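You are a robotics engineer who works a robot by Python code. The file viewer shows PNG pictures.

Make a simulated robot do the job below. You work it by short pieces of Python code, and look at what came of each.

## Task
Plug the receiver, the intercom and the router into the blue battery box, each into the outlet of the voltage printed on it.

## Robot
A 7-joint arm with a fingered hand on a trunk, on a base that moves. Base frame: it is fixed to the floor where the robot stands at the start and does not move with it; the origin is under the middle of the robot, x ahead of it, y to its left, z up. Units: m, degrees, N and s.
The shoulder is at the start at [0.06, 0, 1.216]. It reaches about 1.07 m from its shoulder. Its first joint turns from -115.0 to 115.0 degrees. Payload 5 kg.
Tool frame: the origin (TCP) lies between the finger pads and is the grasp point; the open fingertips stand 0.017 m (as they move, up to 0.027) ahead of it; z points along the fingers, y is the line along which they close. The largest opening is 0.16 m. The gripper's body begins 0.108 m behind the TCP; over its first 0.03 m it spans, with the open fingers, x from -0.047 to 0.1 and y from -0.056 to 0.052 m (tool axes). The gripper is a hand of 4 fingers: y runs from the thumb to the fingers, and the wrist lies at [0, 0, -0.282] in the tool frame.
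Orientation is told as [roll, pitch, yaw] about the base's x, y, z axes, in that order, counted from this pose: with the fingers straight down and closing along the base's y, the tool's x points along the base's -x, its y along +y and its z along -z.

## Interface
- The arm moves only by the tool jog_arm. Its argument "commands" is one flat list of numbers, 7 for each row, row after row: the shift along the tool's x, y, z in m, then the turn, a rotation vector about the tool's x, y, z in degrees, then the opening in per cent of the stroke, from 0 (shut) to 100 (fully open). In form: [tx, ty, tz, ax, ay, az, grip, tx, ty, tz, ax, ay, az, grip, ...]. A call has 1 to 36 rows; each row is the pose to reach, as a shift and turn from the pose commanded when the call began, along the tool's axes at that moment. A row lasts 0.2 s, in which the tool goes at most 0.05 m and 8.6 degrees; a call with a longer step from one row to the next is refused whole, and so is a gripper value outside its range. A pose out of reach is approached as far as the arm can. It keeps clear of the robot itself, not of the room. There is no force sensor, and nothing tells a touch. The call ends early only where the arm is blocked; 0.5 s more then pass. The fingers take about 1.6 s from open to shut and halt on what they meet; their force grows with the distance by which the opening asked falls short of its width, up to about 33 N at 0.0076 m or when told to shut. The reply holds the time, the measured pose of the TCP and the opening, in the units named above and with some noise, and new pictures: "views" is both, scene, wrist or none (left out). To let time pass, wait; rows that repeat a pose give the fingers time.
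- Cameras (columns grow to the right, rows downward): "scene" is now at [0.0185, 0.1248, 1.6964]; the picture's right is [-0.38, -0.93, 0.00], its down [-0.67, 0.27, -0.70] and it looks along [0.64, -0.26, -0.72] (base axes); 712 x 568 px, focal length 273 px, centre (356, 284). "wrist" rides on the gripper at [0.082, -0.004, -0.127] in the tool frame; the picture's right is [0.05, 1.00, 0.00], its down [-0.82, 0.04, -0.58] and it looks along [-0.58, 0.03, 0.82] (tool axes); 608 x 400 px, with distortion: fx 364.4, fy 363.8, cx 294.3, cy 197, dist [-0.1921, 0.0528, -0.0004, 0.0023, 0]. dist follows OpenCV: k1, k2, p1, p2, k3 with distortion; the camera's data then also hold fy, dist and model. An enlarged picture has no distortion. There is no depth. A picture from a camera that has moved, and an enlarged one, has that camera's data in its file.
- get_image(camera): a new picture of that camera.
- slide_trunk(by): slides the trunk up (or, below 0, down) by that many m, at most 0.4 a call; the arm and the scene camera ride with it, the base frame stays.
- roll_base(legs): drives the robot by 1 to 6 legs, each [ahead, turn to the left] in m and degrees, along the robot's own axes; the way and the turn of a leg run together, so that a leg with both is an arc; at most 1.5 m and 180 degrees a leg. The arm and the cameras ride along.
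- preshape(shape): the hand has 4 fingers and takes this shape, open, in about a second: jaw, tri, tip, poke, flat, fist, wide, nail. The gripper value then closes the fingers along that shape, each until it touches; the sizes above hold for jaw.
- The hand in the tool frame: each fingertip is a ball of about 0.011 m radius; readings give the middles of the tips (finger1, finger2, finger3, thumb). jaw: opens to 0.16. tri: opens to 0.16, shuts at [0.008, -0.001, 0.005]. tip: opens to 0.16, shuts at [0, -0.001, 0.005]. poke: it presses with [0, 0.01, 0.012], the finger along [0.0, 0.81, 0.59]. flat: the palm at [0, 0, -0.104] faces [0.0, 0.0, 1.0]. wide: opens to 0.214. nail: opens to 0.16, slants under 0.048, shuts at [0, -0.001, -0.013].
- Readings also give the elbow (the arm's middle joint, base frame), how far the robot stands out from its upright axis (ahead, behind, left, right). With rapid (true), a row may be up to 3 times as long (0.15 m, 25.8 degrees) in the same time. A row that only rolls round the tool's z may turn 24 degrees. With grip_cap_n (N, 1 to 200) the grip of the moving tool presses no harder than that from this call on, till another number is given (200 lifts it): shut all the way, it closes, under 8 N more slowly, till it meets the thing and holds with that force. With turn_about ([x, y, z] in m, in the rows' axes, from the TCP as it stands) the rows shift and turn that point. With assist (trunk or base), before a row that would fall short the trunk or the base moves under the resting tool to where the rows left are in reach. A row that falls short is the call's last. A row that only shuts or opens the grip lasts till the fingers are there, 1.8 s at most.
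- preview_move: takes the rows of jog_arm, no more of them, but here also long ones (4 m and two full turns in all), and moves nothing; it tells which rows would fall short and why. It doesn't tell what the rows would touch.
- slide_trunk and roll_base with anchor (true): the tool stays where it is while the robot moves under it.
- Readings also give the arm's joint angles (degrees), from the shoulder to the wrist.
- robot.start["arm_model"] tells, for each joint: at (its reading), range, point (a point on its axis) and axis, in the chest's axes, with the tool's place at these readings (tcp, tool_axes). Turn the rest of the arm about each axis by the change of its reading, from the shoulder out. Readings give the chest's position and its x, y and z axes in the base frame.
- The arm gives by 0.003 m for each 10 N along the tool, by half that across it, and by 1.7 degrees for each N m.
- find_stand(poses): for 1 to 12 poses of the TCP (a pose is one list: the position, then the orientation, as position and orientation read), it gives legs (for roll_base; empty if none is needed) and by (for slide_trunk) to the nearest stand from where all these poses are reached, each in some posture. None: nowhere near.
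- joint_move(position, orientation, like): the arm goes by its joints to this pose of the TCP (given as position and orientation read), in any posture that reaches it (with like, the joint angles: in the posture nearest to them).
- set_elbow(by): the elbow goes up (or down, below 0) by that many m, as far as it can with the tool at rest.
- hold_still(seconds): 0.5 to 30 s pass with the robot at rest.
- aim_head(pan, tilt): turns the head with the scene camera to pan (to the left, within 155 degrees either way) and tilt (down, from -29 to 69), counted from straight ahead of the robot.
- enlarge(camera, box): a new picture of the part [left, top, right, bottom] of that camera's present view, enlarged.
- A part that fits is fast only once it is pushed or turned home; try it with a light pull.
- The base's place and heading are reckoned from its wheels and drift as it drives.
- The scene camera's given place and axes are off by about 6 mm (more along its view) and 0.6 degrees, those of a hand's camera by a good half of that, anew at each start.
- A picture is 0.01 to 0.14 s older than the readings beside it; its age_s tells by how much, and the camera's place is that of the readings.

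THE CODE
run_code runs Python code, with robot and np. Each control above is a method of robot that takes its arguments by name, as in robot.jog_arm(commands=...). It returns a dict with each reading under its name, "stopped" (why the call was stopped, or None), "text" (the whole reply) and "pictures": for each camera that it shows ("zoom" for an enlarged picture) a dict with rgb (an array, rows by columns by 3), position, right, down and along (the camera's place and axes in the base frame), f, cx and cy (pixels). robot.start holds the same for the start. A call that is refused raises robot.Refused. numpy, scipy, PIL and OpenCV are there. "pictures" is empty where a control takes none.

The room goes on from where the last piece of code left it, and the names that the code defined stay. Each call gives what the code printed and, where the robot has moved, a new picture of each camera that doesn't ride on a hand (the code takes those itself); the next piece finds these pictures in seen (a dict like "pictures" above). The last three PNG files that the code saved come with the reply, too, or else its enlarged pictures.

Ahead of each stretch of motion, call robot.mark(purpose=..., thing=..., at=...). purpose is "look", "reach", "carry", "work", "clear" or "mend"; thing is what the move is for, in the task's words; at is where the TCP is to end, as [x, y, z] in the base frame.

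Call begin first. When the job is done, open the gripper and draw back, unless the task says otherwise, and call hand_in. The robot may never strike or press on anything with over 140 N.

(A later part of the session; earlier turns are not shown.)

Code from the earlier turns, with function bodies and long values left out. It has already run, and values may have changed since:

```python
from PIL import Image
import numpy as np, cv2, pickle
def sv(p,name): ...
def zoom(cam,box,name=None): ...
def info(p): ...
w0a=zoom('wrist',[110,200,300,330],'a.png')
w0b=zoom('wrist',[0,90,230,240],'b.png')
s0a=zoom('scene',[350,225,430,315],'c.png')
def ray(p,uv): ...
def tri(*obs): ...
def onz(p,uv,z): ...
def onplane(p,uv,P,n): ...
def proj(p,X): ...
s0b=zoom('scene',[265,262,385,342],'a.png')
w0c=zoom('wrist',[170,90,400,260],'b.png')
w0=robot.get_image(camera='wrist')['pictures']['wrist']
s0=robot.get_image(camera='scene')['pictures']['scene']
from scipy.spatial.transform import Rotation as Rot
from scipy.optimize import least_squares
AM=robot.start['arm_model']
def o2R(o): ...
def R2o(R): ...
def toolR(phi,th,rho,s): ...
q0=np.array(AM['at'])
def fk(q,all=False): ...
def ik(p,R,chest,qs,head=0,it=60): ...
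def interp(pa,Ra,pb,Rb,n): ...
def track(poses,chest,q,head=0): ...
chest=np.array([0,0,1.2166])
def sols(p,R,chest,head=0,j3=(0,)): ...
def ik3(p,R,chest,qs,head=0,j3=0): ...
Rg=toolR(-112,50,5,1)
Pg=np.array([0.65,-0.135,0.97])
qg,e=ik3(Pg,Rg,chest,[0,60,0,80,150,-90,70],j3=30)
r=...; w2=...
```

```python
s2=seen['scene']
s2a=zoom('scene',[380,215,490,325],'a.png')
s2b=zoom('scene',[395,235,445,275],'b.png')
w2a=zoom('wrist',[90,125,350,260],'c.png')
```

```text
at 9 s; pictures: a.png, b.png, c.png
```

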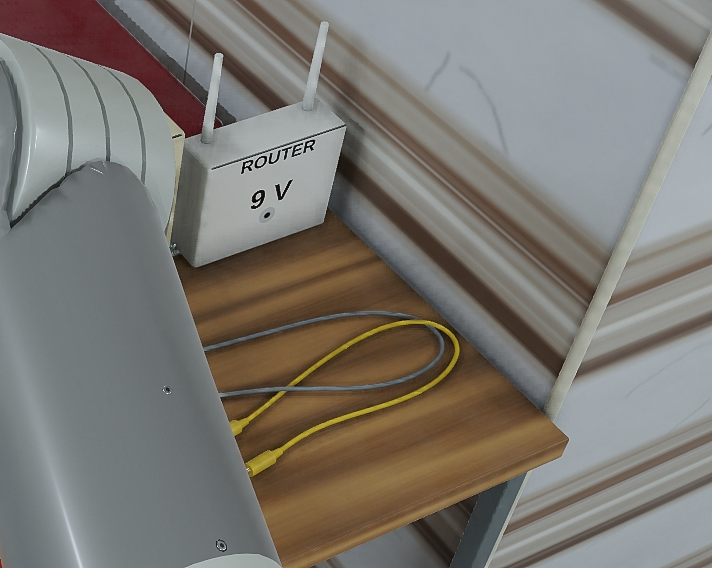

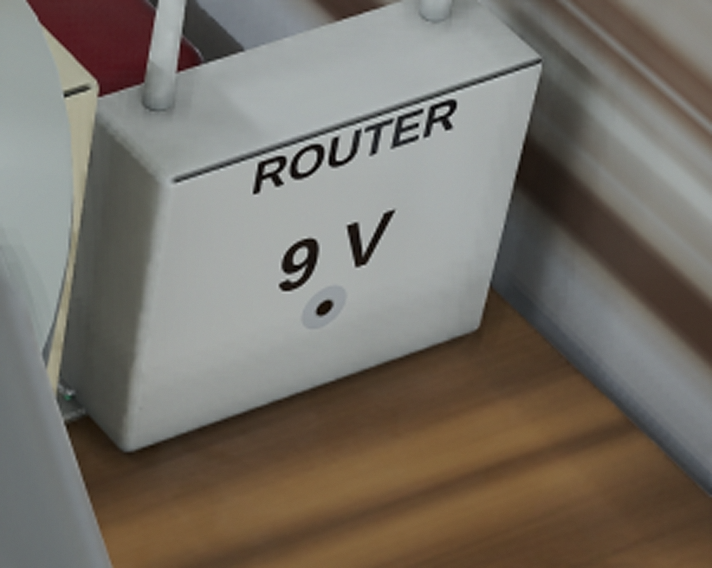

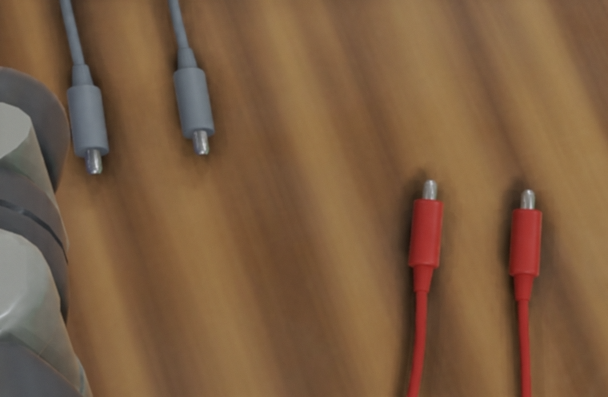

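```python
zt=0.795
print('wall foot',onz(s2,(443,370),0),onz(s2,(522,335),0))
print('table right edge',onz(s2a,(567,437),zt),onz(s2a,(330,212),zt))
print('wall corner line',[onplane(s2a,uv,onz(s2,(443,370),0),np.array([1.,0,0])) for uv in [(552,410),(705,45)]])
print('router',onz(s2b,(128,453),zt),onz(s2b,(479,329),zt))
print('red far tip',tri((w0c,(77,113)),(w2a,(431,181))),tri((s0b,(619,364)),(w2a,(431,181))))
print('red near tip',tri((w0c,(94,62)),(w2a,(529,191))),tri((s0b,(620,411)),(w2a,(529,191))))
print('grey far tip',tri((w0b,(470,285)),(w2a,(95,172))),tri((s0a,(208,425)),(w2a,(95,172))))
print('grey near tip',tri((w0b,(469,241)),(w2a,(203,153))),tri((s0a,(226,467)),(w2a,(203,153))))
last=r
def pose(r): return np.array(r['position']),o2R(r['orientation'])
P,R=pose(r)
print('cam in tool',R.T@(w2['position']-P),R.T@w2['right'],R.T@w2['down'],R.T@w2['along'])
w2t=zoom('wrist',[30,115,135,205],'a.png')
w2f=zoom('wrist',[440,140,545,230],'b.png')
for p,t in ((w2t,r['fingertips'][3]),(w2f,r['fingertips'][1])):
    X=P+R@np.array(t);print(proj(p,X),p['f']*0.011/np.linalg.norm(X-p['position']))
```

```text
wall foot [ 0.5892 -0.7294  0.    ] [ 0.6017 -1.4239  0.    ]
table right edge [ 0.5433 -0.6516  0.795 ] [ 0.869  -0.6281  0.795 ]
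wall corner line [array([ 0.5892, -0.6829,  0.7685]), array([ 0.5892, -0.668 ,  1.1494])]
router [ 0.8468 -0.4651  0.795 ] [ 0.8574 -0.6129  0.795 ]
red far tip (array([ 0.6348, -0.1779,  0.8036]), [0.0019, 0.0019]) (array([ 0.634 , -0.1824,  0.8019]), [0.0021, 0.0021])
red near tip (array([ 0.598 , -0.162 ,  0.8038]), [0.0015, 0.0015]) (array([ 0.597 , -0.1662,  0.8029]), [0.0025, 0.0025])
grey far tip (array([ 0.7567, -0.2217,  0.8005]), [0.0019, 0.0019]) (array([ 0.7571, -0.2251,  0.8002]), [0.0012, 0.0012])
grey near tip (array([ 0.7165, -0.2171,  0.7996]), [0.0022, 0.0022]) (array([ 0.7165, -0.2206,  0.8005]), [0.0013, 0.0013])
cam in tool [ 0.0821 -0.0036 -0.1285] [ 0.0516  0.9986 -0.0011] [-0.8163  0.0416 -0.5761] [-0.5754  0.0306  0.8174]
[343.6593 245.5807] 86.69725306084791
[267.3568 187.6813] 87.45443689303767
at 9 s; pictures: a.png, b.png
```

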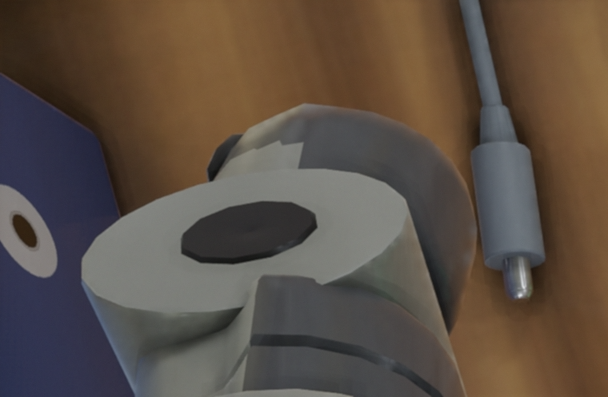

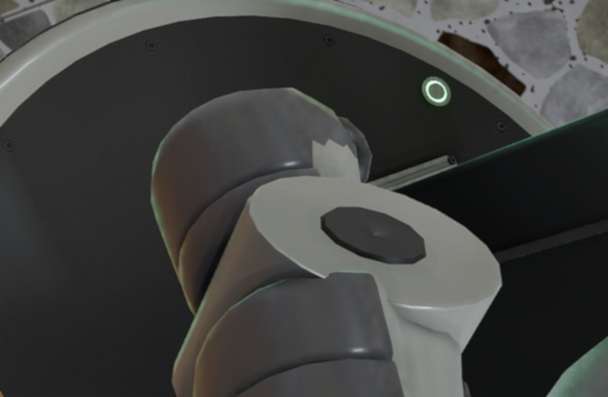

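```python
from scipy.ndimage import map_coordinates, gaussian_filter
def camR(p): return np.c_[p['right'],p['down'],p['along']]
def ortho(M):
    U,_,Vt=np.linalg.svd(M);return U@Vt
RCT=ortho(np.array(AM['tool_axes'])@camR(w0))   # camera axes in the tool frame
CT=np.array([0.0818,-0.0037,-0.1270])
def toolpose(p):
    R=ortho(camR(p))@RCT.T;return np.array(p['position'])-R@CT,R
for p in (w0,w2):
    P_,R_=toolpose(p);print(P_,R2o(R_))
print(R2o(Rg))
DIM=dict(rb=0.006,L=0.026,rp=0.00275,lp=0.0095)
def projN(p,X):
    q=(np.atleast_2d(X)-p['position'])@camR(p)
    return np.c_[p['cx']+p['f']*q[:,0]/q[:,2],p['cy']+p['f']*q[:,1]/q[:,2]]
def axis(az,el): az,el=np.radians([az,el]);return np.array([np.cos(el)*np.cos(az),np.cos(el)*np.sin(az),np.sin(el)])
def contour(p,F,a,D=None):
    # F centre of the body's front face, a axis.  returns 3D points, outward dirs, labels
    D=D or DIM;C=np.array(p['position']);v=C-F;vp=v-(v@a)*a;d=np.linalg.norm(vp);e1=vp/d;e2=np.cross(a,e1)
    X=[];N=[];Lb=[]
    for sg in (1,-1):
        c=D['rb']/d;n=c*e1+sg*np.sqrt(1-c*c)*e2
        for t in np.linspace(0.0015,D['L']-0.0015,14): X.append(F-t*a+D['rb']*n);N.append(n);Lb.append('side')
        c=D['rp']/d;n=c*e1+sg*np.sqrt(1-c*c)*e2
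        for t in np.linspace(0.0035,D['lp']-D['rp'],4): X.append(F+t*a+D['rp']*n);N.append(n);Lb.append('pin')
    for ang in np.radians(np.linspace(-70,70,11)):
        X.append(F+D['rb']*(np.cos(ang)*e1+np.sin(ang)*e2));N.append(a);Lb.append('front')
        X.append(F-D['L']*a+D['rb']*(np.cos(ang)*e1+np.sin(ang)*e2));N.append(-a);Lb.append('rear')
    S=F+(D['lp']-D['rp'])*a;w=(C-S)/np.linalg.norm(C-S);ap=a-(a@w)*w;ap/=np.linalg.norm(ap);b=np.cross(w,ap)
    for ang in np.radians(np.linspace(-70,70,9)):
        n=np.cos(ang)*ap+np.sin(ang)*b;X.append(S+D['rp']*n);N.append(n);Lb.append('tip')
    return np.array(X),np.array(N),np.array(Lb)
def edges(p,uv,nn,k,sig=1.0):
    if '_g' not in p:
        lab=cv2.cvtColor(p['rgb'],cv2.COLOR_RGB2LAB).astype(float);lab[...,1:]*=2.0
        p['_g']=[gaussian_filter(lab[...,c],sig) for c in range(3)]
    s=np.arange(-k,k+.01,0.25);pts=uv[:,None,:]+s[None,:,None]*nn[:,None,:]
    g=0
    for c in range(3):
        f=lambda o:map_coordinates(p['_g'][c],[(pts+o*nn[:,None,:])[...,1],(pts+o*nn[:,None,:])[...,0]],order=1,mode='nearest')
        g=g+(f(0.75)-f(-0.75))**2
    g=np.sqrt(g);gi=g*np.exp(-0.5*(s/(1.2*k))**2);i=gi.argmax(1)
    ok=(i>0)&(i<len(s)-1)&(uv[:,0]>2)&(uv[:,1]>2)&(uv[:,0]<p['rgb'].shape[1]-3)&(uv[:,1]<p['rgb'].shape[0]-3)
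    return uv+s[i][:,None]*nn,g[np.arange(len(i)),i]*ok
def fitplug(ps,F,az,el=0,fixz=None,fixel=False,ks=(8,5,3,2),skip=(),freeD=False,prior=None):
    x=np.r_[F,az,el,[DIM[k] for k in DIM]].astype(float);sc=np.r_[1e-3,1e-3,1e-3,1,1,[1e-3]*4]
    if fixz is not None:x[2]=fixz
    free=[0,1]+([] if fixz is not None else [2])+[3]+([] if fixel else [4])+([5,6,7,8] if freeD else [])
    def mod(x,p): return contour(p,x[:3],axis(x[3],x[4]),dict(zip(DIM,x[5:])))
    for k in ks:
        obs=[]
        for p in ps:
            X,N,Lb=mod(x,p);uv=projN(p,X);nn=projN(p,X+1e-4*N)-uv;nn/=np.linalg.norm(nn,axis=1)[:,None]
            e,g=edges(p,uv,nn,k);w=np.clip(g/12,0,1)*(g>3)*~np.isin(Lb,skip);obs.append((e,nn,w))
        def res(d):
            y=x.copy();y[free]+=d*sc[free];o=[]
            for p,(e,nn,w) in zip(ps,obs): o.append(((projN(p,mod(y,p)[0])-e)*nn).sum(1)*w)
            if prior is not None:o.append(prior(y))
            return np.concatenate(o)
        so=least_squares(res,np.zeros(len(free)),loss='cauchy',f_scale=max(0.6,k/5));x[free]+=so.x*sc[free]
    return x,float(np.median(np.abs(so.fun)))
def drawplug(p,x,name=None,sc=1):
    im=cv2.resize(p['rgb'],None,fx=sc,fy=sc,interpolation=cv2.INTER_CUBIC)
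    for u in projN(p,contour(p,x[:3],axis(x[3],x[4]),dict(zip(DIM,x[5:])))[0]): cv2.circle(im,tuple(((u+.5)*sc-.5).round().astype(int).tolist()),1,(0,255,0),-1)
    if name: Image.fromarray(im).save(name)
    return im
w2r=zoom('wrist',[240,170,342,238]);print(w2r['f'])
F=onz(w2a,(428,201),0.802)
xf,e=fitplug([w2r],F,-110,fixz=0.802,fixel=True,freeD=True);print(xf,e)
F=onz(w2a,(527,211),0.802)
xn,e=fitplug([w2r],F,-110,fixz=0.802,fixel=True,freeD=True);print(xn,e)
drawplug(w2r,xf,'a.png',2);
```

```text
[ 0.4689 -0.0181  1.1734] [ 0.     -0.0057 -0.0057]
[ 0.6517 -0.1345  0.9706] [ 8.0647 49.8859 74.2823]
[ 7.7508 49.7409 73.9299]
2107.6
[   0.6383   -0.172     0.802  -113.4235    0.        0.006     0.0263
    0.0018    0.0092] 0.055762756123264326
[   0.6013   -0.1558    0.802  -113.7666    0.        0.0061    0.0264
    0.0028    0.0095] 0.05203945773510109
at 9 s; pictures: a.png
```

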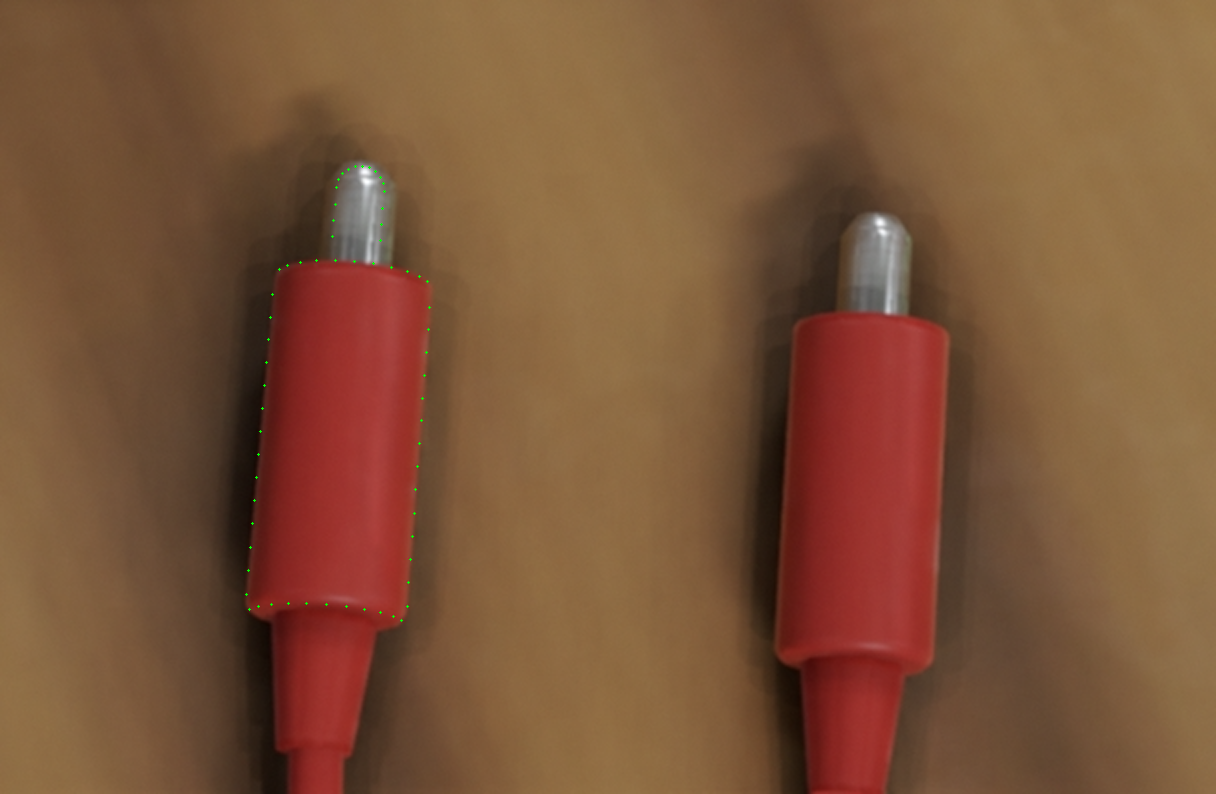

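```python
from scipy.interpolate import CubicSpline, PchipInterpolator
from scipy.spatial.transform import Slerp
def wpic(): return robot.get_image(camera='wrist')['pictures']['wrist']
def here(): return toolpose(wpic())
GRIP=100.
def rows_for(path,grips,base=None):
    P0,R0_=base or here();out=[]
    for (p,R),g in zip(path,grips):
        out+=list(R0_.T@(p-P0))+list(np.degrees(Rot.from_matrix(R0_.T@R).as_rotvec()))+[float(g)]
    return [float(v) for v in out]
def smooth(way,v=0.03,w=6.0,nmin=3,ease=0.7):
    # way: list of (p,R), first is the present pose; flowing path through them
    d=[max(np.linalg.norm(b[0]-a[0])/v,np.degrees(Rot.from_matrix(b[1]@a[1].T).magnitude())/w,1e-3) for a,b in zip(way,way[1:])]
    s=np.r_[0,np.cumsum(d)];n=max(nmin,int(np.ceil(s[-1]*1.1)))
    t=np.linspace(0,1,n+1)[1:];t=((1-ease)*t+ease*(3*t*t-2*t**3))*s[-1];t=np.clip(t,0,s[-1])
    ps=PchipInterpolator(s,np.array([a[0] for a in way]))(t);Rs=Slerp(s,Rot.from_matrix([a[1] for a in way]))(t).as_matrix()
    return list(zip(ps,Rs))
LOG=[]
def move(way,grip=None,gspan=(0,1),preview=False,cap=None,show=True,**kw):
    global GRIP,last
    b=here();path=smooth([b]+[(np.array(p,float),R) for p,R in way],**kw);n=len(path)
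    g1=GRIP if grip is None else grip
    gs=GRIP+(g1-GRIP)*np.clip((np.arange(1,n+1)/n-gspan[0])/(gspan[1]-gspan[0]),0,1)
    c=rows_for(path,gs,b)
    if preview:
        print(n,'rows',robot.preview_move(commands=c)['text']);return
    a=dict(commands=c)
    if cap:a['grip_cap_n']=cap
    last=robot.jog_arm(**a);GRIP=g1
    P_,R_=here()
    if show: print(n,'rows; stopped',last['stopped'],'| at',P_,R2o(R_).round(2),'err mm',((P_-path[-1][0])*1e3).round(1),'| w',last['grip_width'],last['fingertips'],last['joint angles'],'t',last['t'])
    return last
def grasp_pose(F,az,ztab,th=50,rho=4,s=1,back=0.0185):
    R=toolR(az,th,rho,s);a=axis(az,0);G=np.array(F)-back*a
    P=G-R@np.array([0,0,0.005])
    P[2]=ztab+0.013-(R@np.array([0,-0.019,0.004]))[2]
    # keep the plug's axis in the mid-plane of the pinch
    P+=np.cross([0,0,1.],a)*(((G-P)@R[:,1])/(np.cross([0,0,1.],a)@R[:,1]))
    return P,R
Pq,Rq=grasp_pose(xf[:3],xf[3],0.796);print(Pq)
move([(Pq,Rq)],grip=14,preview=True)
```

```text
[ 0.6478 -0.1518  0.8129]
6 rows every row is in reach
fingertips at the last pose, as now bent (base frame): [[0.531, -0.11, 0.853], [0.562, -0.12, 0.814], [0.544, -0.074, 0.807], [0.73, -0.192, 0.804]]
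at 9 s; pictures: scene
```

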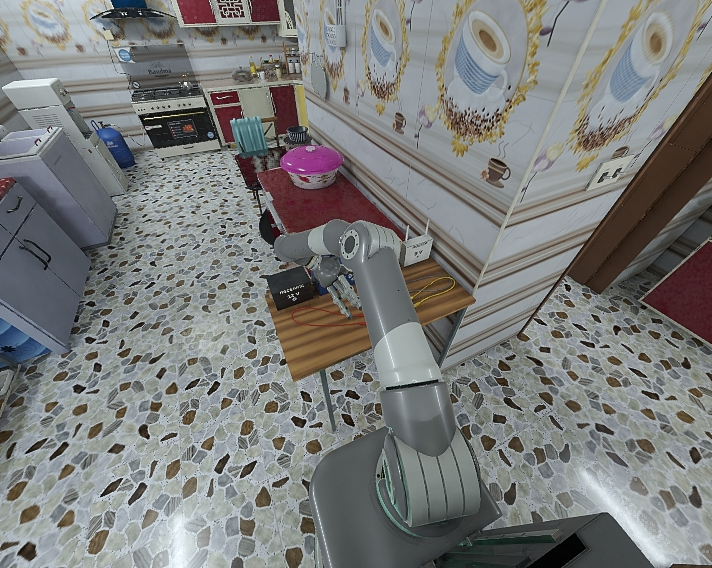

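```python
move([(Pq+[0,0,0.025],Rq)],grip=14,v=0.018)
w3=wpic();sv(w3,'a.png')
w3r=zoom('wrist',[215,130,425,268],'b.png')
s3=zoom('scene',[325,290,385,340],'c.png')
```

```text
9 rows; stopped None | at [ 0.6481 -0.1523  0.8382] [ 6.19 49.77 71.46] err mm [ 0.2 -0.5  0.3] | w 0.0365 [[0.0297, 0.1245, -0.0147], [0.0, 0.023, 0.0065], [-0.0302, 0.1254, -0.0151], [-0.0003, -0.0368, 0.0039]] [13.3, 79.9, 32.6, 61.0, 144.8, -113.3, 93.3] t 11.2
at 11 s; pictures: scene, a.png, b.png, c.png
```

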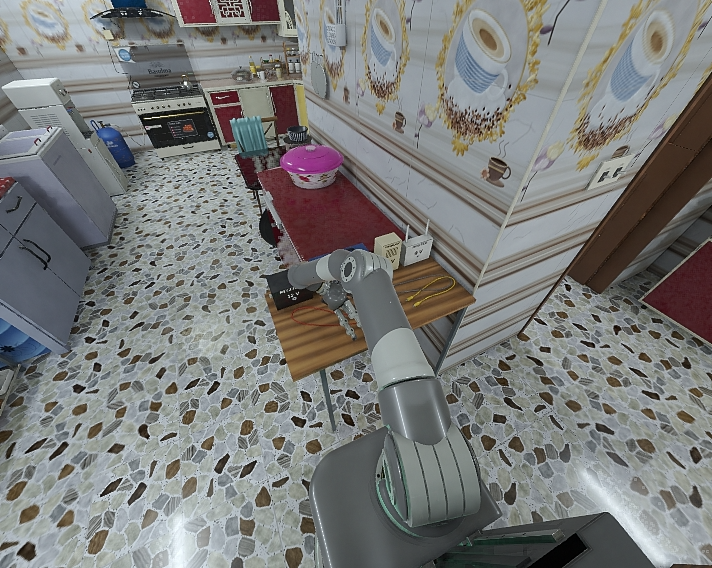

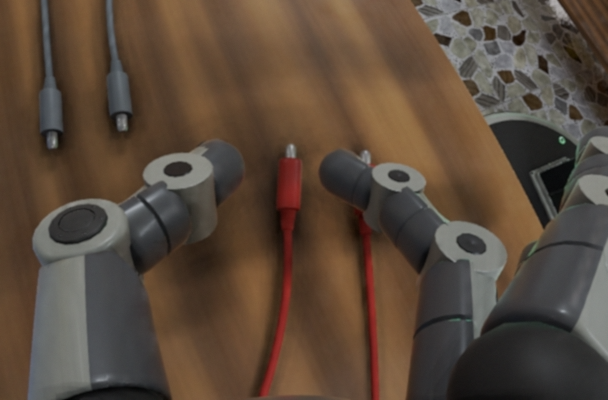

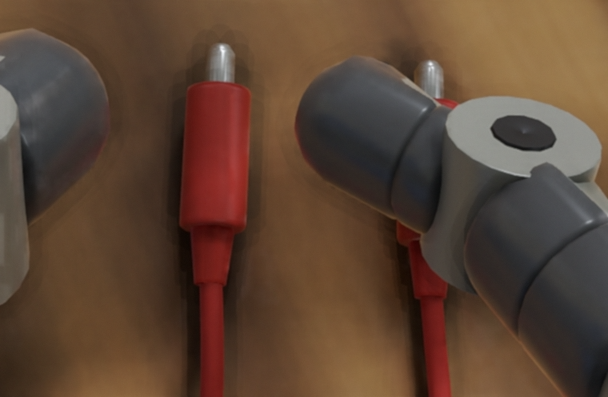

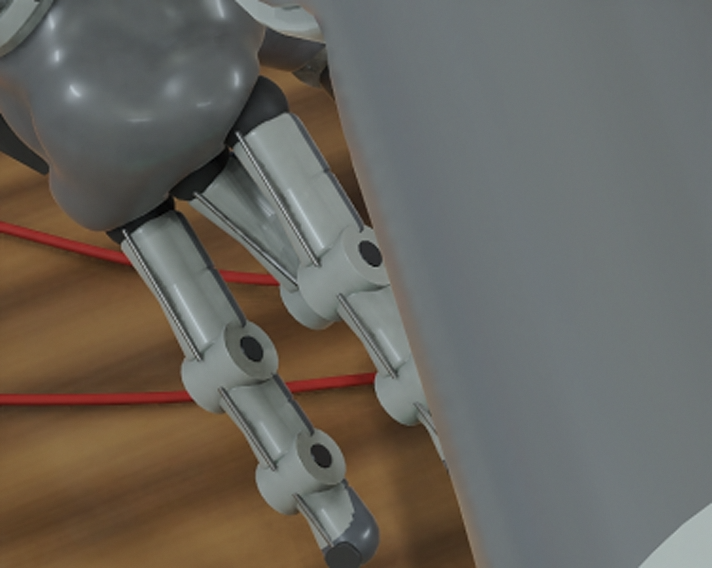

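```python
w3=wpic();sv(w3,'a.png')
print(robot.preview_move(commands=[0,0,0,0,0,0,14])['text'])
DIM.update(L=0.0263)
w3r=zoom('wrist',[220,135,362,228])
x,e=fitplug([w2r,w3r],xf[:3],xf[3],ks=(12,8,5,3,2),fixel=True);print(x,e)
x,e=fitplug([w2r,w3r],x[:3],x[3],ks=(3,2),fixel=True,freeD=True);print(x,e)
x,e=fitplug([w2r,w3r],x[:3],x[3],ks=(3,2),freeD=True);print(x,e)
drawplug(w3r,x,'b.png',2);
```

```text
every row is in reach
fingertips at the last pose, as now bent (base frame): [[0.531, -0.11, 0.878], [0.625, -0.147, 0.835], [0.544, -0.074, 0.832], [0.672, -0.166, 0.833]]
[   0.6386   -0.1712    0.8047 -113.6029    0.        0.006     0.0263
    0.0027    0.0095] 0.2505717199659234
[   0.6387   -0.1711    0.8051 -113.6083    0.        0.006     0.0263
    0.0027    0.0094] 0.2667527413170908
[   0.6387   -0.171     0.8052 -113.6492   -0.7786    0.006     0.0264
    0.0027    0.0095] 0.24519438996473697
at 11 s; pictures: scene, a.png, b.png
```

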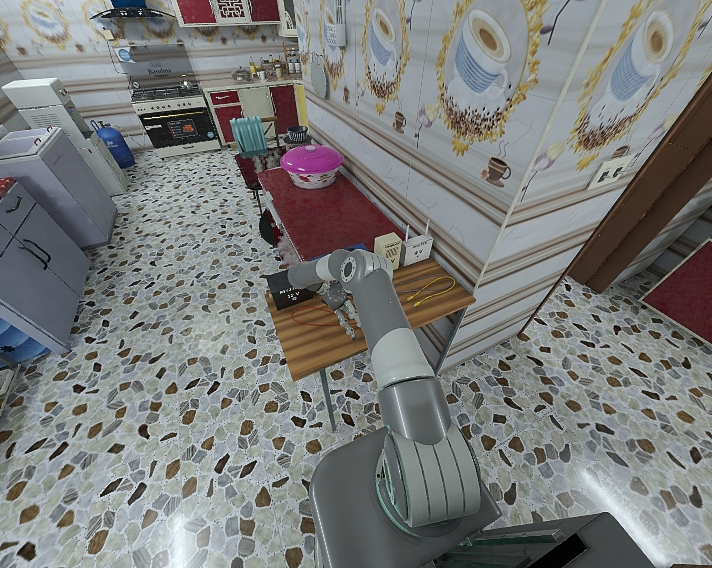

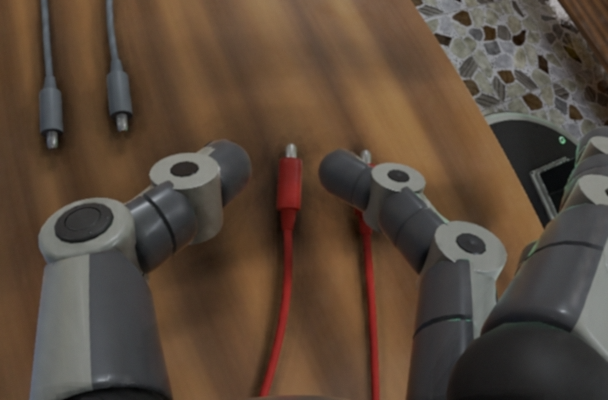

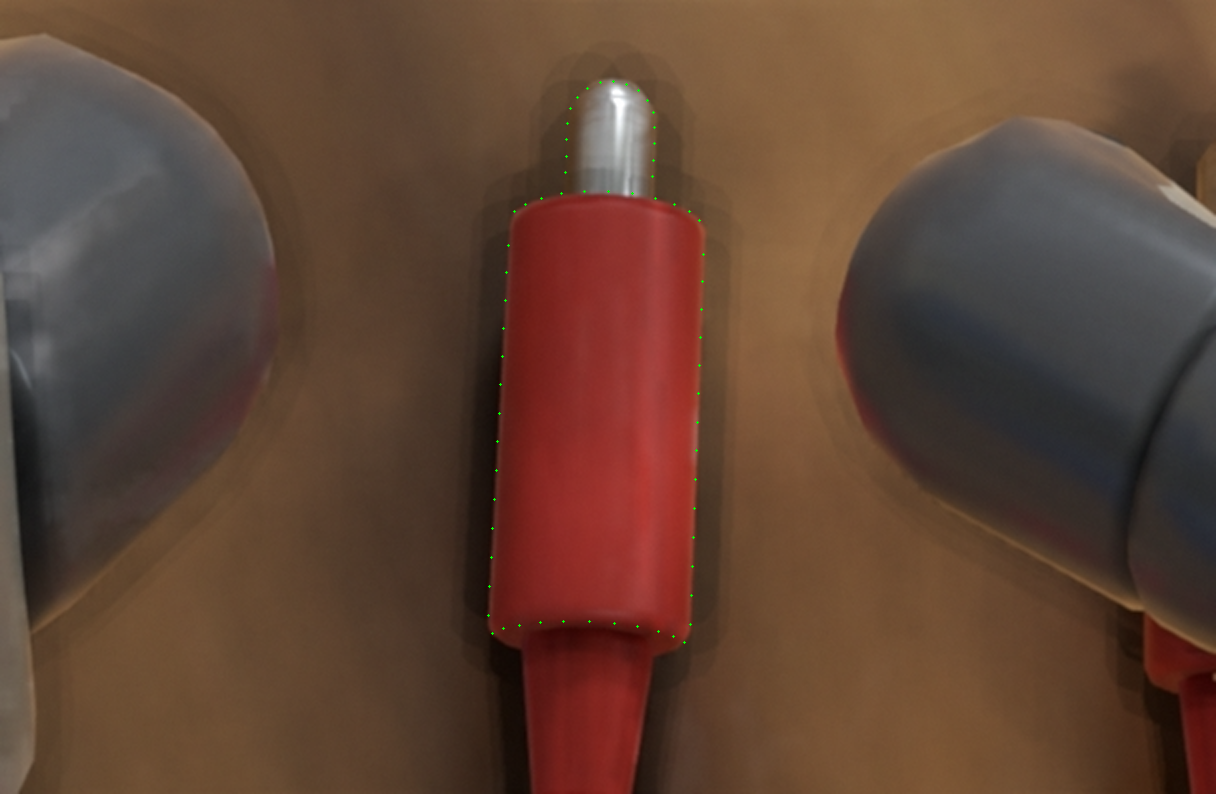

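```python
def ballpts(p,X,rad,n=48):
    C=np.array(p['position']);w=(C-X);d=np.linalg.norm(w);w/=d;u=np.cross(w,p['down']);u/=np.linalg.norm(u);v=np.cross(w,u);c=rad/d
    a=np.linspace(0,2*np.pi,n,endpoint=False)
    N=c*w+np.sqrt(1-c*c)*(np.cos(a)[:,None]*u+np.sin(a)[:,None]*v);return X+rad*N,N
def drawball(p,t,rad,im=None):
    P_,R_=toolpose(p);im=p['rgb'].copy() if im is None else im
    for u in projN(p,ballpts(p,P_+R_@np.array(t),rad)[0]): cv2.circle(im,tuple(u.round().astype(int).tolist()),1,(0,255,0),-1)
    return im
w3f=zoom('wrist',[300,135,402,203])
im=np.vstack([np.hstack([drawball(w2t,[-0.0006,-0.0929,0.0039],0.013),drawball(w2f,[0.0004,0.0903,0.0061],0.011)]),np.hstack([drawball(w3r,[0,-0.028,0.0039],0.013),drawball(w3f,[0,0.023,0.0065],0.011)])])
Image.fromarray(im).save('a.png')
```

```text
at 11 s; pictures: a.png
```

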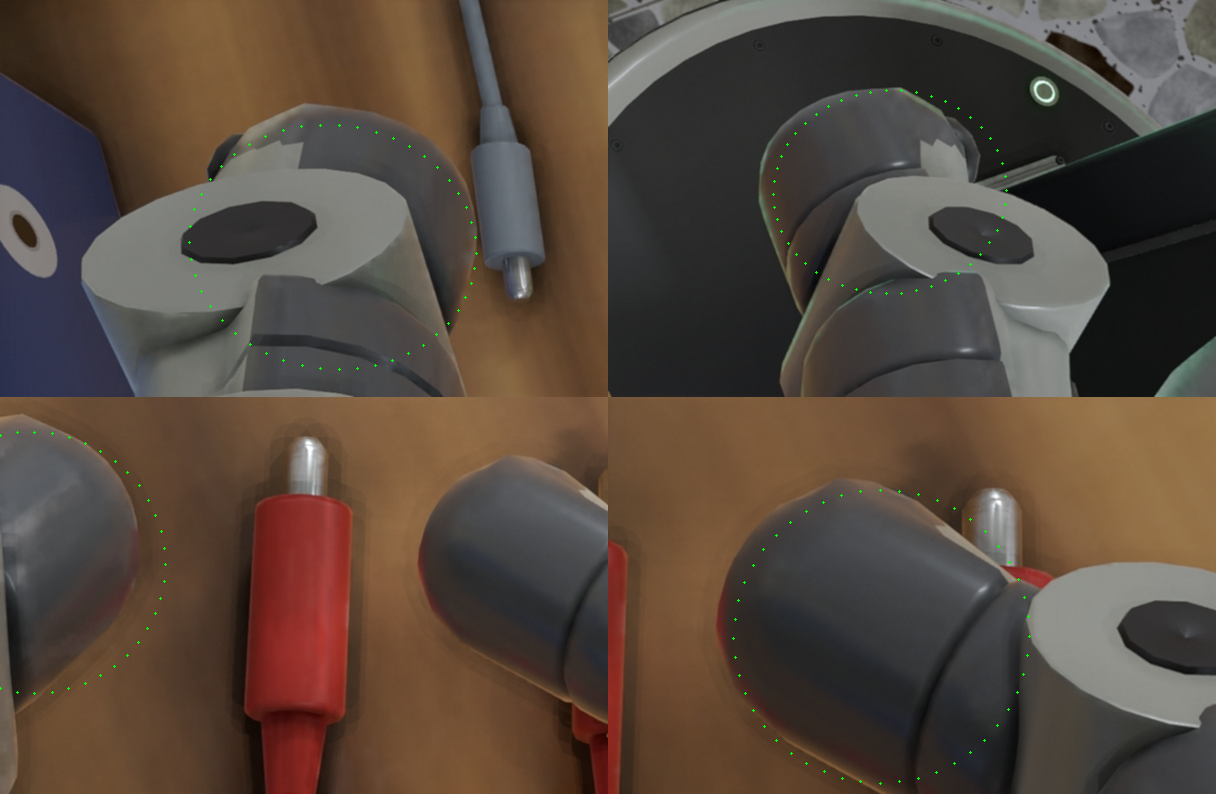

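```python
CAL=dict(t=np.array([0.0009,0.0007,0.0]),r=np.zeros(3))
def cor(p,cal=None):
    cal=cal or CAL;q=dict(p);Rc=ortho(camR(p));q['position']=np.array(p['position'])+Rc@cal['t']
    Rn=Rc@Rot.from_rotvec(cal['r']).as_matrix();q['right'],q['down'],q['along']=Rn.T;return q
xf,e=fitplug([cor(w2r),cor(w3r)],x[:3],x[3],ks=(8,5,3,2),fixel=True);print(xf,e)
Pq,Rq=grasp_pose(xf[:3],xf[3],0.7987);print(Pq)
move([(Pq,Rq)],grip=13,v=0.006)
w4=wpic();sv(w4,'a.png')
w4r=zoom('wrist',[220,115,362,228],'b.png')
```

```text
[   0.6379   -0.1703    0.8043 -113.5601    0.        0.006     0.0263
    0.0027    0.0095] 0.26539907097153925
[ 0.6476 -0.1502  0.8156]
5 rows; stopped None | at [ 0.6495 -0.1515  0.8203] [ 5.17 50.08 70.14] err mm [ 1.9 -1.3  4.7] | w 0.0217 [[0.0297, 0.1245, -0.0147], [-0.0001, 0.0212, 0.007], [-0.0302, 0.1254, -0.0151], [0.0004, -0.0216, 0.0029]] [12.8, 83.3, 33.2, 58.0, 143.1, -113.4, 94.1] t 12.9
at 13 s; pictures: scene, a.png, b.png
```

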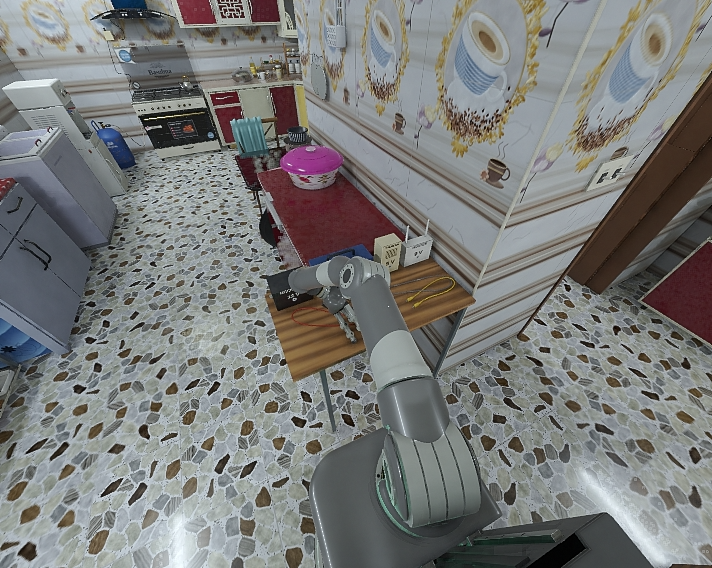

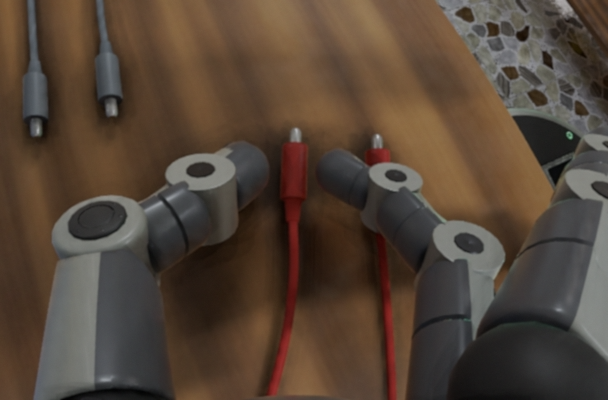

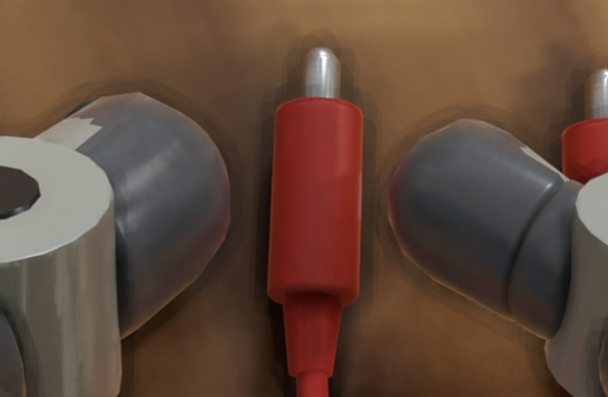

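```python
P_,R_=here()
print('rot err base',np.degrees(Rot.from_matrix(R_@Rq.T).as_rotvec()),'tool',np.degrees(Rot.from_matrix(Rq.T@R_).as_rotvec()))
print('tips',[(P_+R_@np.array(t)).round(4) for t in last['fingertips']])
w4t=zoom('wrist',[130,125,290,255],'a.png')
w4f=zoom('wrist',[300,125,460,255],'b.png')
print(info(w4t),info(w4f))
x4,e=fitplug([cor(w4r)],xf[:3],xf[3],ks=(12,8,5,3,2),fixel=True);print(x4,e)
```

```text
rot err base [-0.453  -0.5475 -0.2582] tool [0.2312 0.1779 0.6975]
tips [array([ 0.5344, -0.1091,  0.8597]), array([ 0.6278, -0.1477,  0.817 ]), array([ 0.5468, -0.0723,  0.8141]), array([ 0.6682, -0.1624,  0.8175])]
{'position': [0.6788, -0.115, 0.964], 'right': [-0.9235, 0.3712, 0.0974], 'down': [0.3375, 0.9064, -0.254], 'along': [-0.1826, -0.2016, -0.9623], 'f': 1056.1, 'cx': 560.9, 'cy': 219.8, 'age_s': 0.046} {'position': [0.6788, -0.115, 0.964], 'right': [-0.9235, 0.3712, 0.0974], 'down': [0.3375, 0.9064, -0.254], 'along': [-0.1826, -0.2016, -0.9623], 'f': 1061.5, 'cx': 43.2, 'cy': 219.8, 'age_s': 0.046}
[   0.6387   -0.1698    0.8055 -113.7354    0.        0.006     0.0263
    0.0027    0.0095] 0.21586265062827442
at 13 s; pictures: a.png, b.png
```

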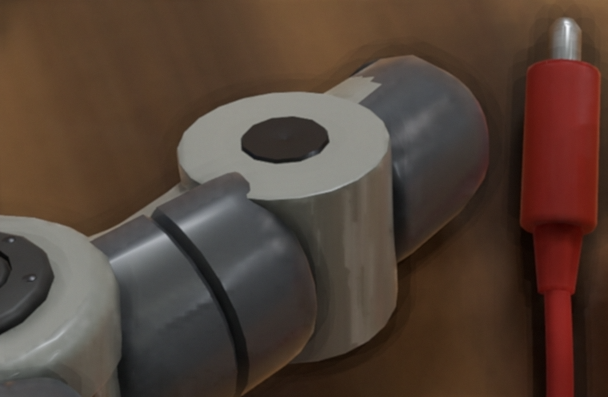

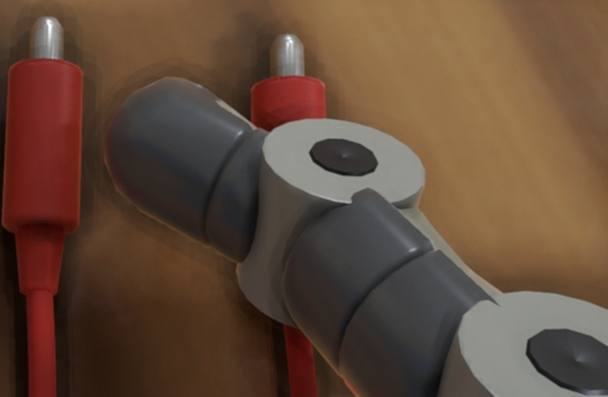

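```python
def fitknuckle(p,top,bot,y0):
    p=cor(p);P_,R_=here()
    def circ(x,sg):
        a=np.linspace(0,2*np.pi,720);return projN(p,P_+(np.c_[np.full(720,sg*x[2]),x[0]+x[3]*np.cos(a),x[1]+x[3]*np.sin(a)])@R_.T)
    def res(x):
        x=x*1e-3;T=circ(x,1);B=circ(x,-1)
        return [np.linalg.norm(T-u,axis=1).min() for u in np.array(top)]+[np.linalg.norm(B-u,axis=1).min() for u in np.array(bot)]
    so=least_squares(res,[y0,-10,15,13],diff_step=1e-2);x=so.x*1e-3
    low=(P_+R_@np.array([-x[2],x[0],x[1]]))[2]-x[3]*np.sqrt(1-R_[2,0]**2)
    print('y,z,halflen,r',x,'res',np.round(so.fun,1),'lowest z',round(low,4));return x
kt=fitknuckle(w4t,[(178,155),(300,92),(390,140),(300,198),(215,110),(360,108),(360,181)],[(398,298),(310,363),(345,352),(380,332)],-40)
kf=fitknuckle(w4f,[(262,150),(320,118),(425,178),(340,203),(385,132),(285,181),(405,205)],[(236,272),(250,302),(285,324)],40)
```

```text
y,z,halflen,r [-0.033  -0.0161  0.0125  0.0126] res [0.2 1.6 0.2 0.9 1.  2.4 1.2 0.7 0.9 1.1 0.4] lowest z 0.8111
y,z,halflen,r [ 0.0398 -0.0106  0.0103  0.0105] res [0.8 1.3 1.9 0.6 1.4 1.2 3.9 0.6 0.1 0.6] lowest z 0.8147
at 13 s; pictures: none, as the robot has not moved
```

```python
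def undist(p,sc=2):
    K=np.array([[p['f'],0,p['cx']],[0,p['fy'],p['cy']],[0,0,1]]);W,H=int(760*sc),int(480*sc)
    K2=np.array([[p['f']*sc,0,W/2],[0,p['f']*sc,H/2],[0,0,1]])
    m1,m2=cv2.initUndistortRectifyMap(K,np.array(p['dist']),None,K2,(W,H),cv2.CV_32FC1)
    return dict(rgb=cv2.remap(p['rgb'],m1,m2,cv2.INTER_CUBIC),position=p['position'],right=p['right'],down=p['down'],along=p['along'],f=p['f']*sc,cx=W/2,cy=H/2)
w4g=zoom('wrist',[5,35,150,145])
u2,u3=undist(w2),undist(w3)
def tipball(p,F,az,z=None):
    x,e=fitplug([p],F,az,fixz=z,fixel=True,ks=(10,6,4,3,2));return x,e
plugs={'rf':[(w0c,(89,118),-113),(w2r,None,-113),(w3r,None,-113),(w4r,None,-113)],
       'rn':[(w0c,(108,67),-113),(w2r,None,-113)],
       'gf':[(w0b,(458,283),84),(w2a,(92,150),84),(u3,None,84),(w4g,None,84)],
       'gn':[(w0b,(457,240),87),(w2a,(200,131),87),(u3,None,87),(w4g,None,87)],
       'yn':[(w0b,(203,91),99),(u2,'y',99)]}
init={'rf':xf[:3],'rn':xn[:3]}
FIT={};tiles=[]
for k,L in plugs.items():
    prev=init.get(k)
    for i,(p,uv,az) in enumerate(L):
        if uv=='y': F=onz(w2,(237,10),0.805)
        elif uv is not None: F=onz(p,uv,0.805)
        elif p is w2r: F=onz(p,projN(p,{'rf':np.array([0.6383,-0.172,0.802]),'rn':xn[:3]}[k])[0],0.805)
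        else: F=prev
        x,e=tipball(p,F,az,0.805);prev=x[:3];FIT[k,i]=x;print(k,i,x[:4],round(e,2))
        c=projN(p,x[:3]-0.008*axis(x[3],0))[0];h=int(p['f']*0.026/np.linalg.norm(x[:3]-p['position']))
        im=np.pad(drawplug(p,x,sc=2),((600,600),(600,600),(0,0)));c=(c*2+600).astype(int)
        tiles.append(cv2.resize(im[c[1]-2*h:c[1]+2*h,c[0]-2*h:c[0]+2*h],(280,280),interpolation=cv2.INTER_AREA))
Image.fromarray(np.vstack([np.hstack(tiles[i:i+4]) for i in range(0,16,4)])).save('a.png')
```

```text
rf 0 [   0.636    -0.1682    0.805  -113.4902] 0.25
rf 1 [   0.6387   -0.1712    0.805  -113.5625] 0.25
rf 2 [   0.6387   -0.171     0.805  -113.6237] 0.23
rf 3 [   0.6391   -0.171     0.805  -113.752 ] 0.24
rn 0 [   0.5995   -0.1524    0.805  -113.6508] 0.26
rn 1 [   0.6021   -0.1552    0.805  -113.7805] 0.23
gf 0 [ 0.7517 -0.2255  0.805  83.5985] 0.31
gf 1 [ 0.7552 -0.2297  0.805  83.8463] 0.23
gf 2 [ 0.7555 -0.2301  0.805  83.7182] 0.16
gf 3 [ 0.7562 -0.2303  0.805  83.7122] 0.22
gn 0 [ 0.7123 -0.2214  0.805  84.0418] 0.33
gn 1 [ 0.7156 -0.2253  0.805  83.576 ] 0.21
gn 2 [ 0.7157 -0.2259  0.805  83.725 ] 0.16
gn 3 [ 0.7163 -0.226   0.805  83.6283] 0.04
yn 0 [  0.6031  -0.3676   0.805  102.049 ] 0.17
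yn 1 [  0.6058  -0.3756   0.805  103.0006] 0.2
at 13 s; pictures: a.png
```

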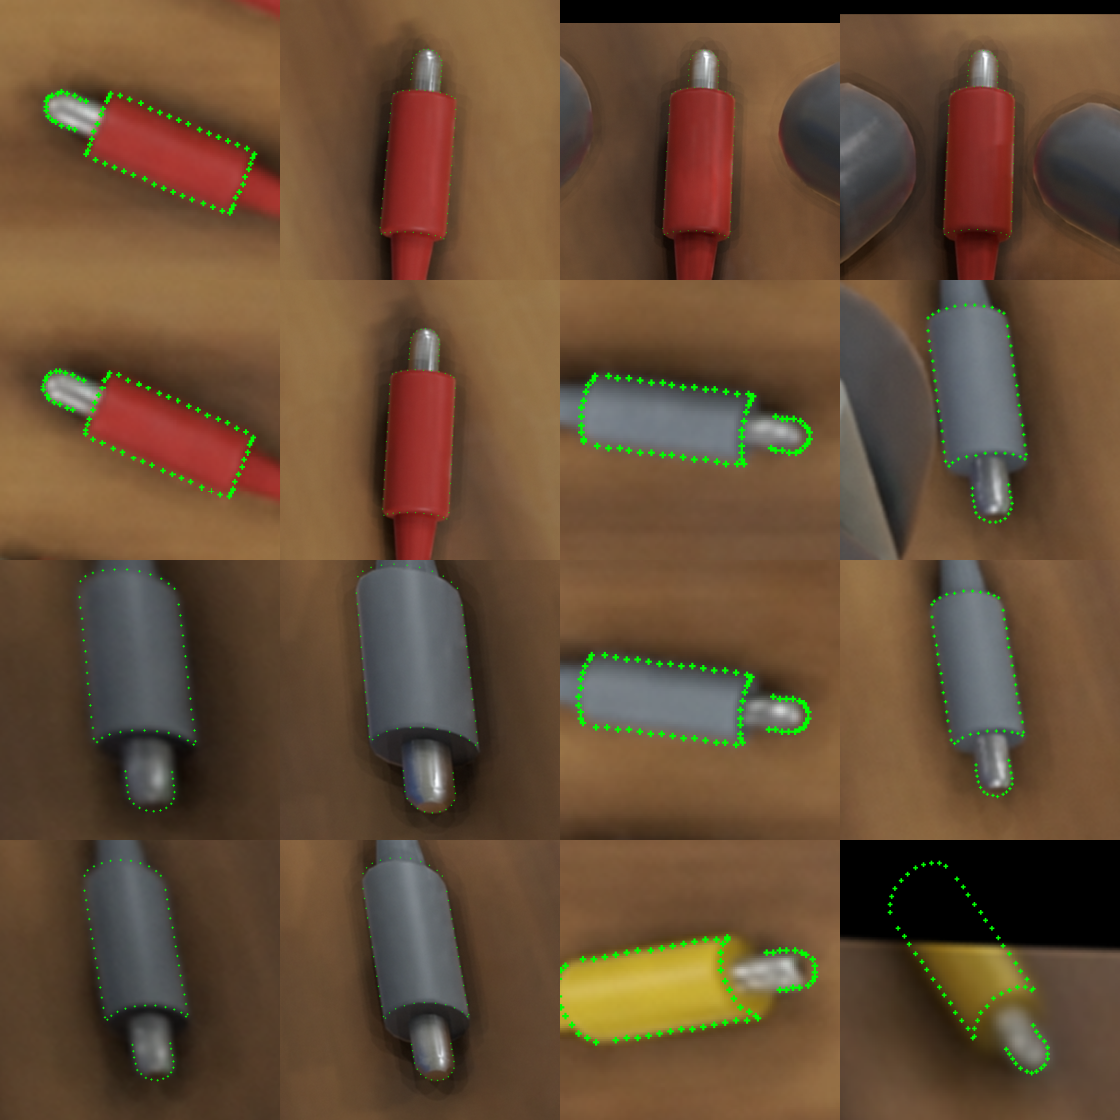

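```python
OBS=[]  # (name, picture, uv, sigma in px)
for (k,i),x in FIT.items():
    if k=='yn':continue
    p=plugs[k][i][0];X=x[:3]-0.010*axis(x[3],0);d=np.linalg.norm(X-p['position'])
    OBS.append((k,p,projN(p,X)[0],p['f']*0.00025/d))
OBS+=[('b5',w0a,np.array([178,123.5]),0.7),('b5',w2t,np.array([24.5,230.5]),2.0)]
def ba(OBS,flat=('rf','rn','gf','gn'),st=(0.003,0.003,0.006),sr=0.35,extra=None):
    names=sorted({o[0] for o in OBS});X0={}
    for n in names:
        ob=[(o[1],o[2]) for o in OBS if o[0]==n];X0[n]=tri(*ob)[0]
    def un(v): return dict(t=v[:3]*1e-3,r=np.radians(v[3:6])),{n:X0[n]+v[7+3*i:10+3*i]*1e-3 for i,n in enumerate(names)},0.805+v[6]*1e-3
    def res(v):
        cal,X,z=un(v);o=[v[:3]*1e-3/np.array(st),v[3:6]/sr,[(X[n][2]-z)/1e-4 for n in flat]]
        for n,p,uv,sg in OBS:o.append((projN(cor(p,cal),X[n])[0]-uv)/sg)
        if extra:o.append(extra(cal,X,z))
        return np.concatenate(o)
    so=least_squares(res,np.zeros(7+3*len(names)));cov=np.linalg.inv(so.jac.T@so.jac)
    print('t mm',so.x[:3].round(2),'r deg',so.x[3:6].round(3),'z',round(0.805+so.x[6]*1e-3,4),'sd',np.sqrt(np.diag(cov))[:7].round(2),'rms',np.sqrt(np.mean(so.fun**2)).round(2))
    return un(so.x)
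cal,X,z=ba(OBS);print(X)
```

```text
t mm [0.87 1.8  1.72] r deg [-0.032 -0.166 -0.232] z 0.805 sd [2.24 0.98 3.46 0.08 0.08 0.25 3.25] rms 0.63
{'b5': array([ 0.8271, -0.2433,  0.8403]), 'gf': array([ 0.7543, -0.2366,  0.805 ]), 'gn': array([ 0.7149, -0.2325,  0.805 ]), 'rf': array([ 0.6433, -0.1599,  0.805 ]), 'rn': array([ 0.6068, -0.1443,  0.805 ])}
at 13 s; pictures: none, as the robot has not moved
```

```python
def rep(r):
    P_,R_=here();print('stopped',r['stopped'],'| at',P_,R2o(R_).round(2),'| w',r['grip_width'],r['fingertips'],'t',r['t'])
d=(Rq.T@np.array([0,0,0.0042])).tolist()
last=robot.jog_arm(commands=d+[0,0,0,13]+d+[0,0,0,0],grip_cap_n=6);GRIP=0.;rep(last)
w5=wpic();sv(w5,'a.png')
w5r=zoom('wrist',[220,115,362,228],'b.png')
x5,e=fitplug([cor(w5r)],xf[:3],xf[3],ks=(12,8,5,3,2),fixel=True);print(x5,e)
```

```text
stopped None | at [ 0.6478 -0.1506  0.821 ] [ 6.16 49.71 71.  ] | w 0.0025 [[0.0305, 0.1212, -0.0119], [0.0002, 0.0092, 0.0049], [-0.0306, 0.1222, -0.0125], [0.0004, -0.0133, 0.0041]] t 14.4
[   0.6361   -0.1745    0.791  -114.1844    0.        0.006     0.0263
    0.0027    0.0095] 0.11290852200535897
at 15 s; pictures: scene, a.png, b.png
```

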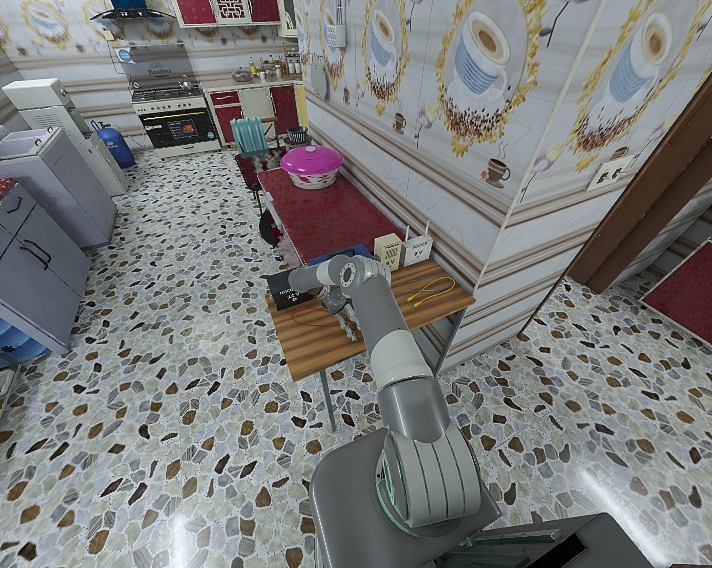

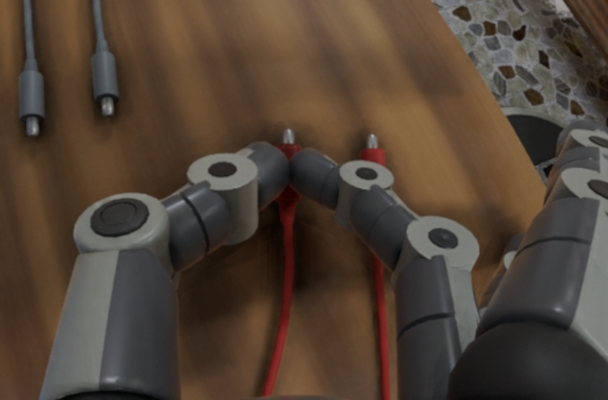

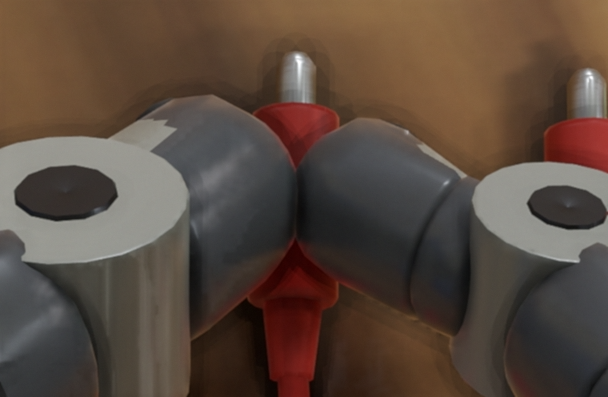

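```python
P_,R_=here()
tips=[(P_+R_@np.array(t)) for t in last['fingertips']];print(tips)
c=proj(seen['scene'],tips[2]);print(c)
s5=zoom('scene',[c[0]-25,c[1]-28,c[0]+25,c[1]+12])
im=s5['rgb'].copy()
for t in (0,2):
    for u in projN(s5,ballpts(s5,tips[t],0.011)[0]): cv2.circle(im,tuple(u.round().astype(int).tolist()),1,(0,255,0),-1)
Image.fromarray(im).save('a.png')
w5n=zoom('wrist',[330,120,432,220]);drawplug(w5n,np.r_[0.6021,-0.1552,0.805,-113.78,0,xf[5:]],'b.png',1)
w5o=zoom('wrist',[440,100,608,330],'c.png')
```

```text
[array([ 0.5348, -0.1124,  0.8604]), array([ 0.6377, -0.1503,  0.8187]), array([ 0.547 , -0.0742,  0.8143]), array([ 0.6585, -0.1589,  0.8178])]
[352.0535 339.6892]
at 15 s; pictures: a.png, b.png, c.png
```

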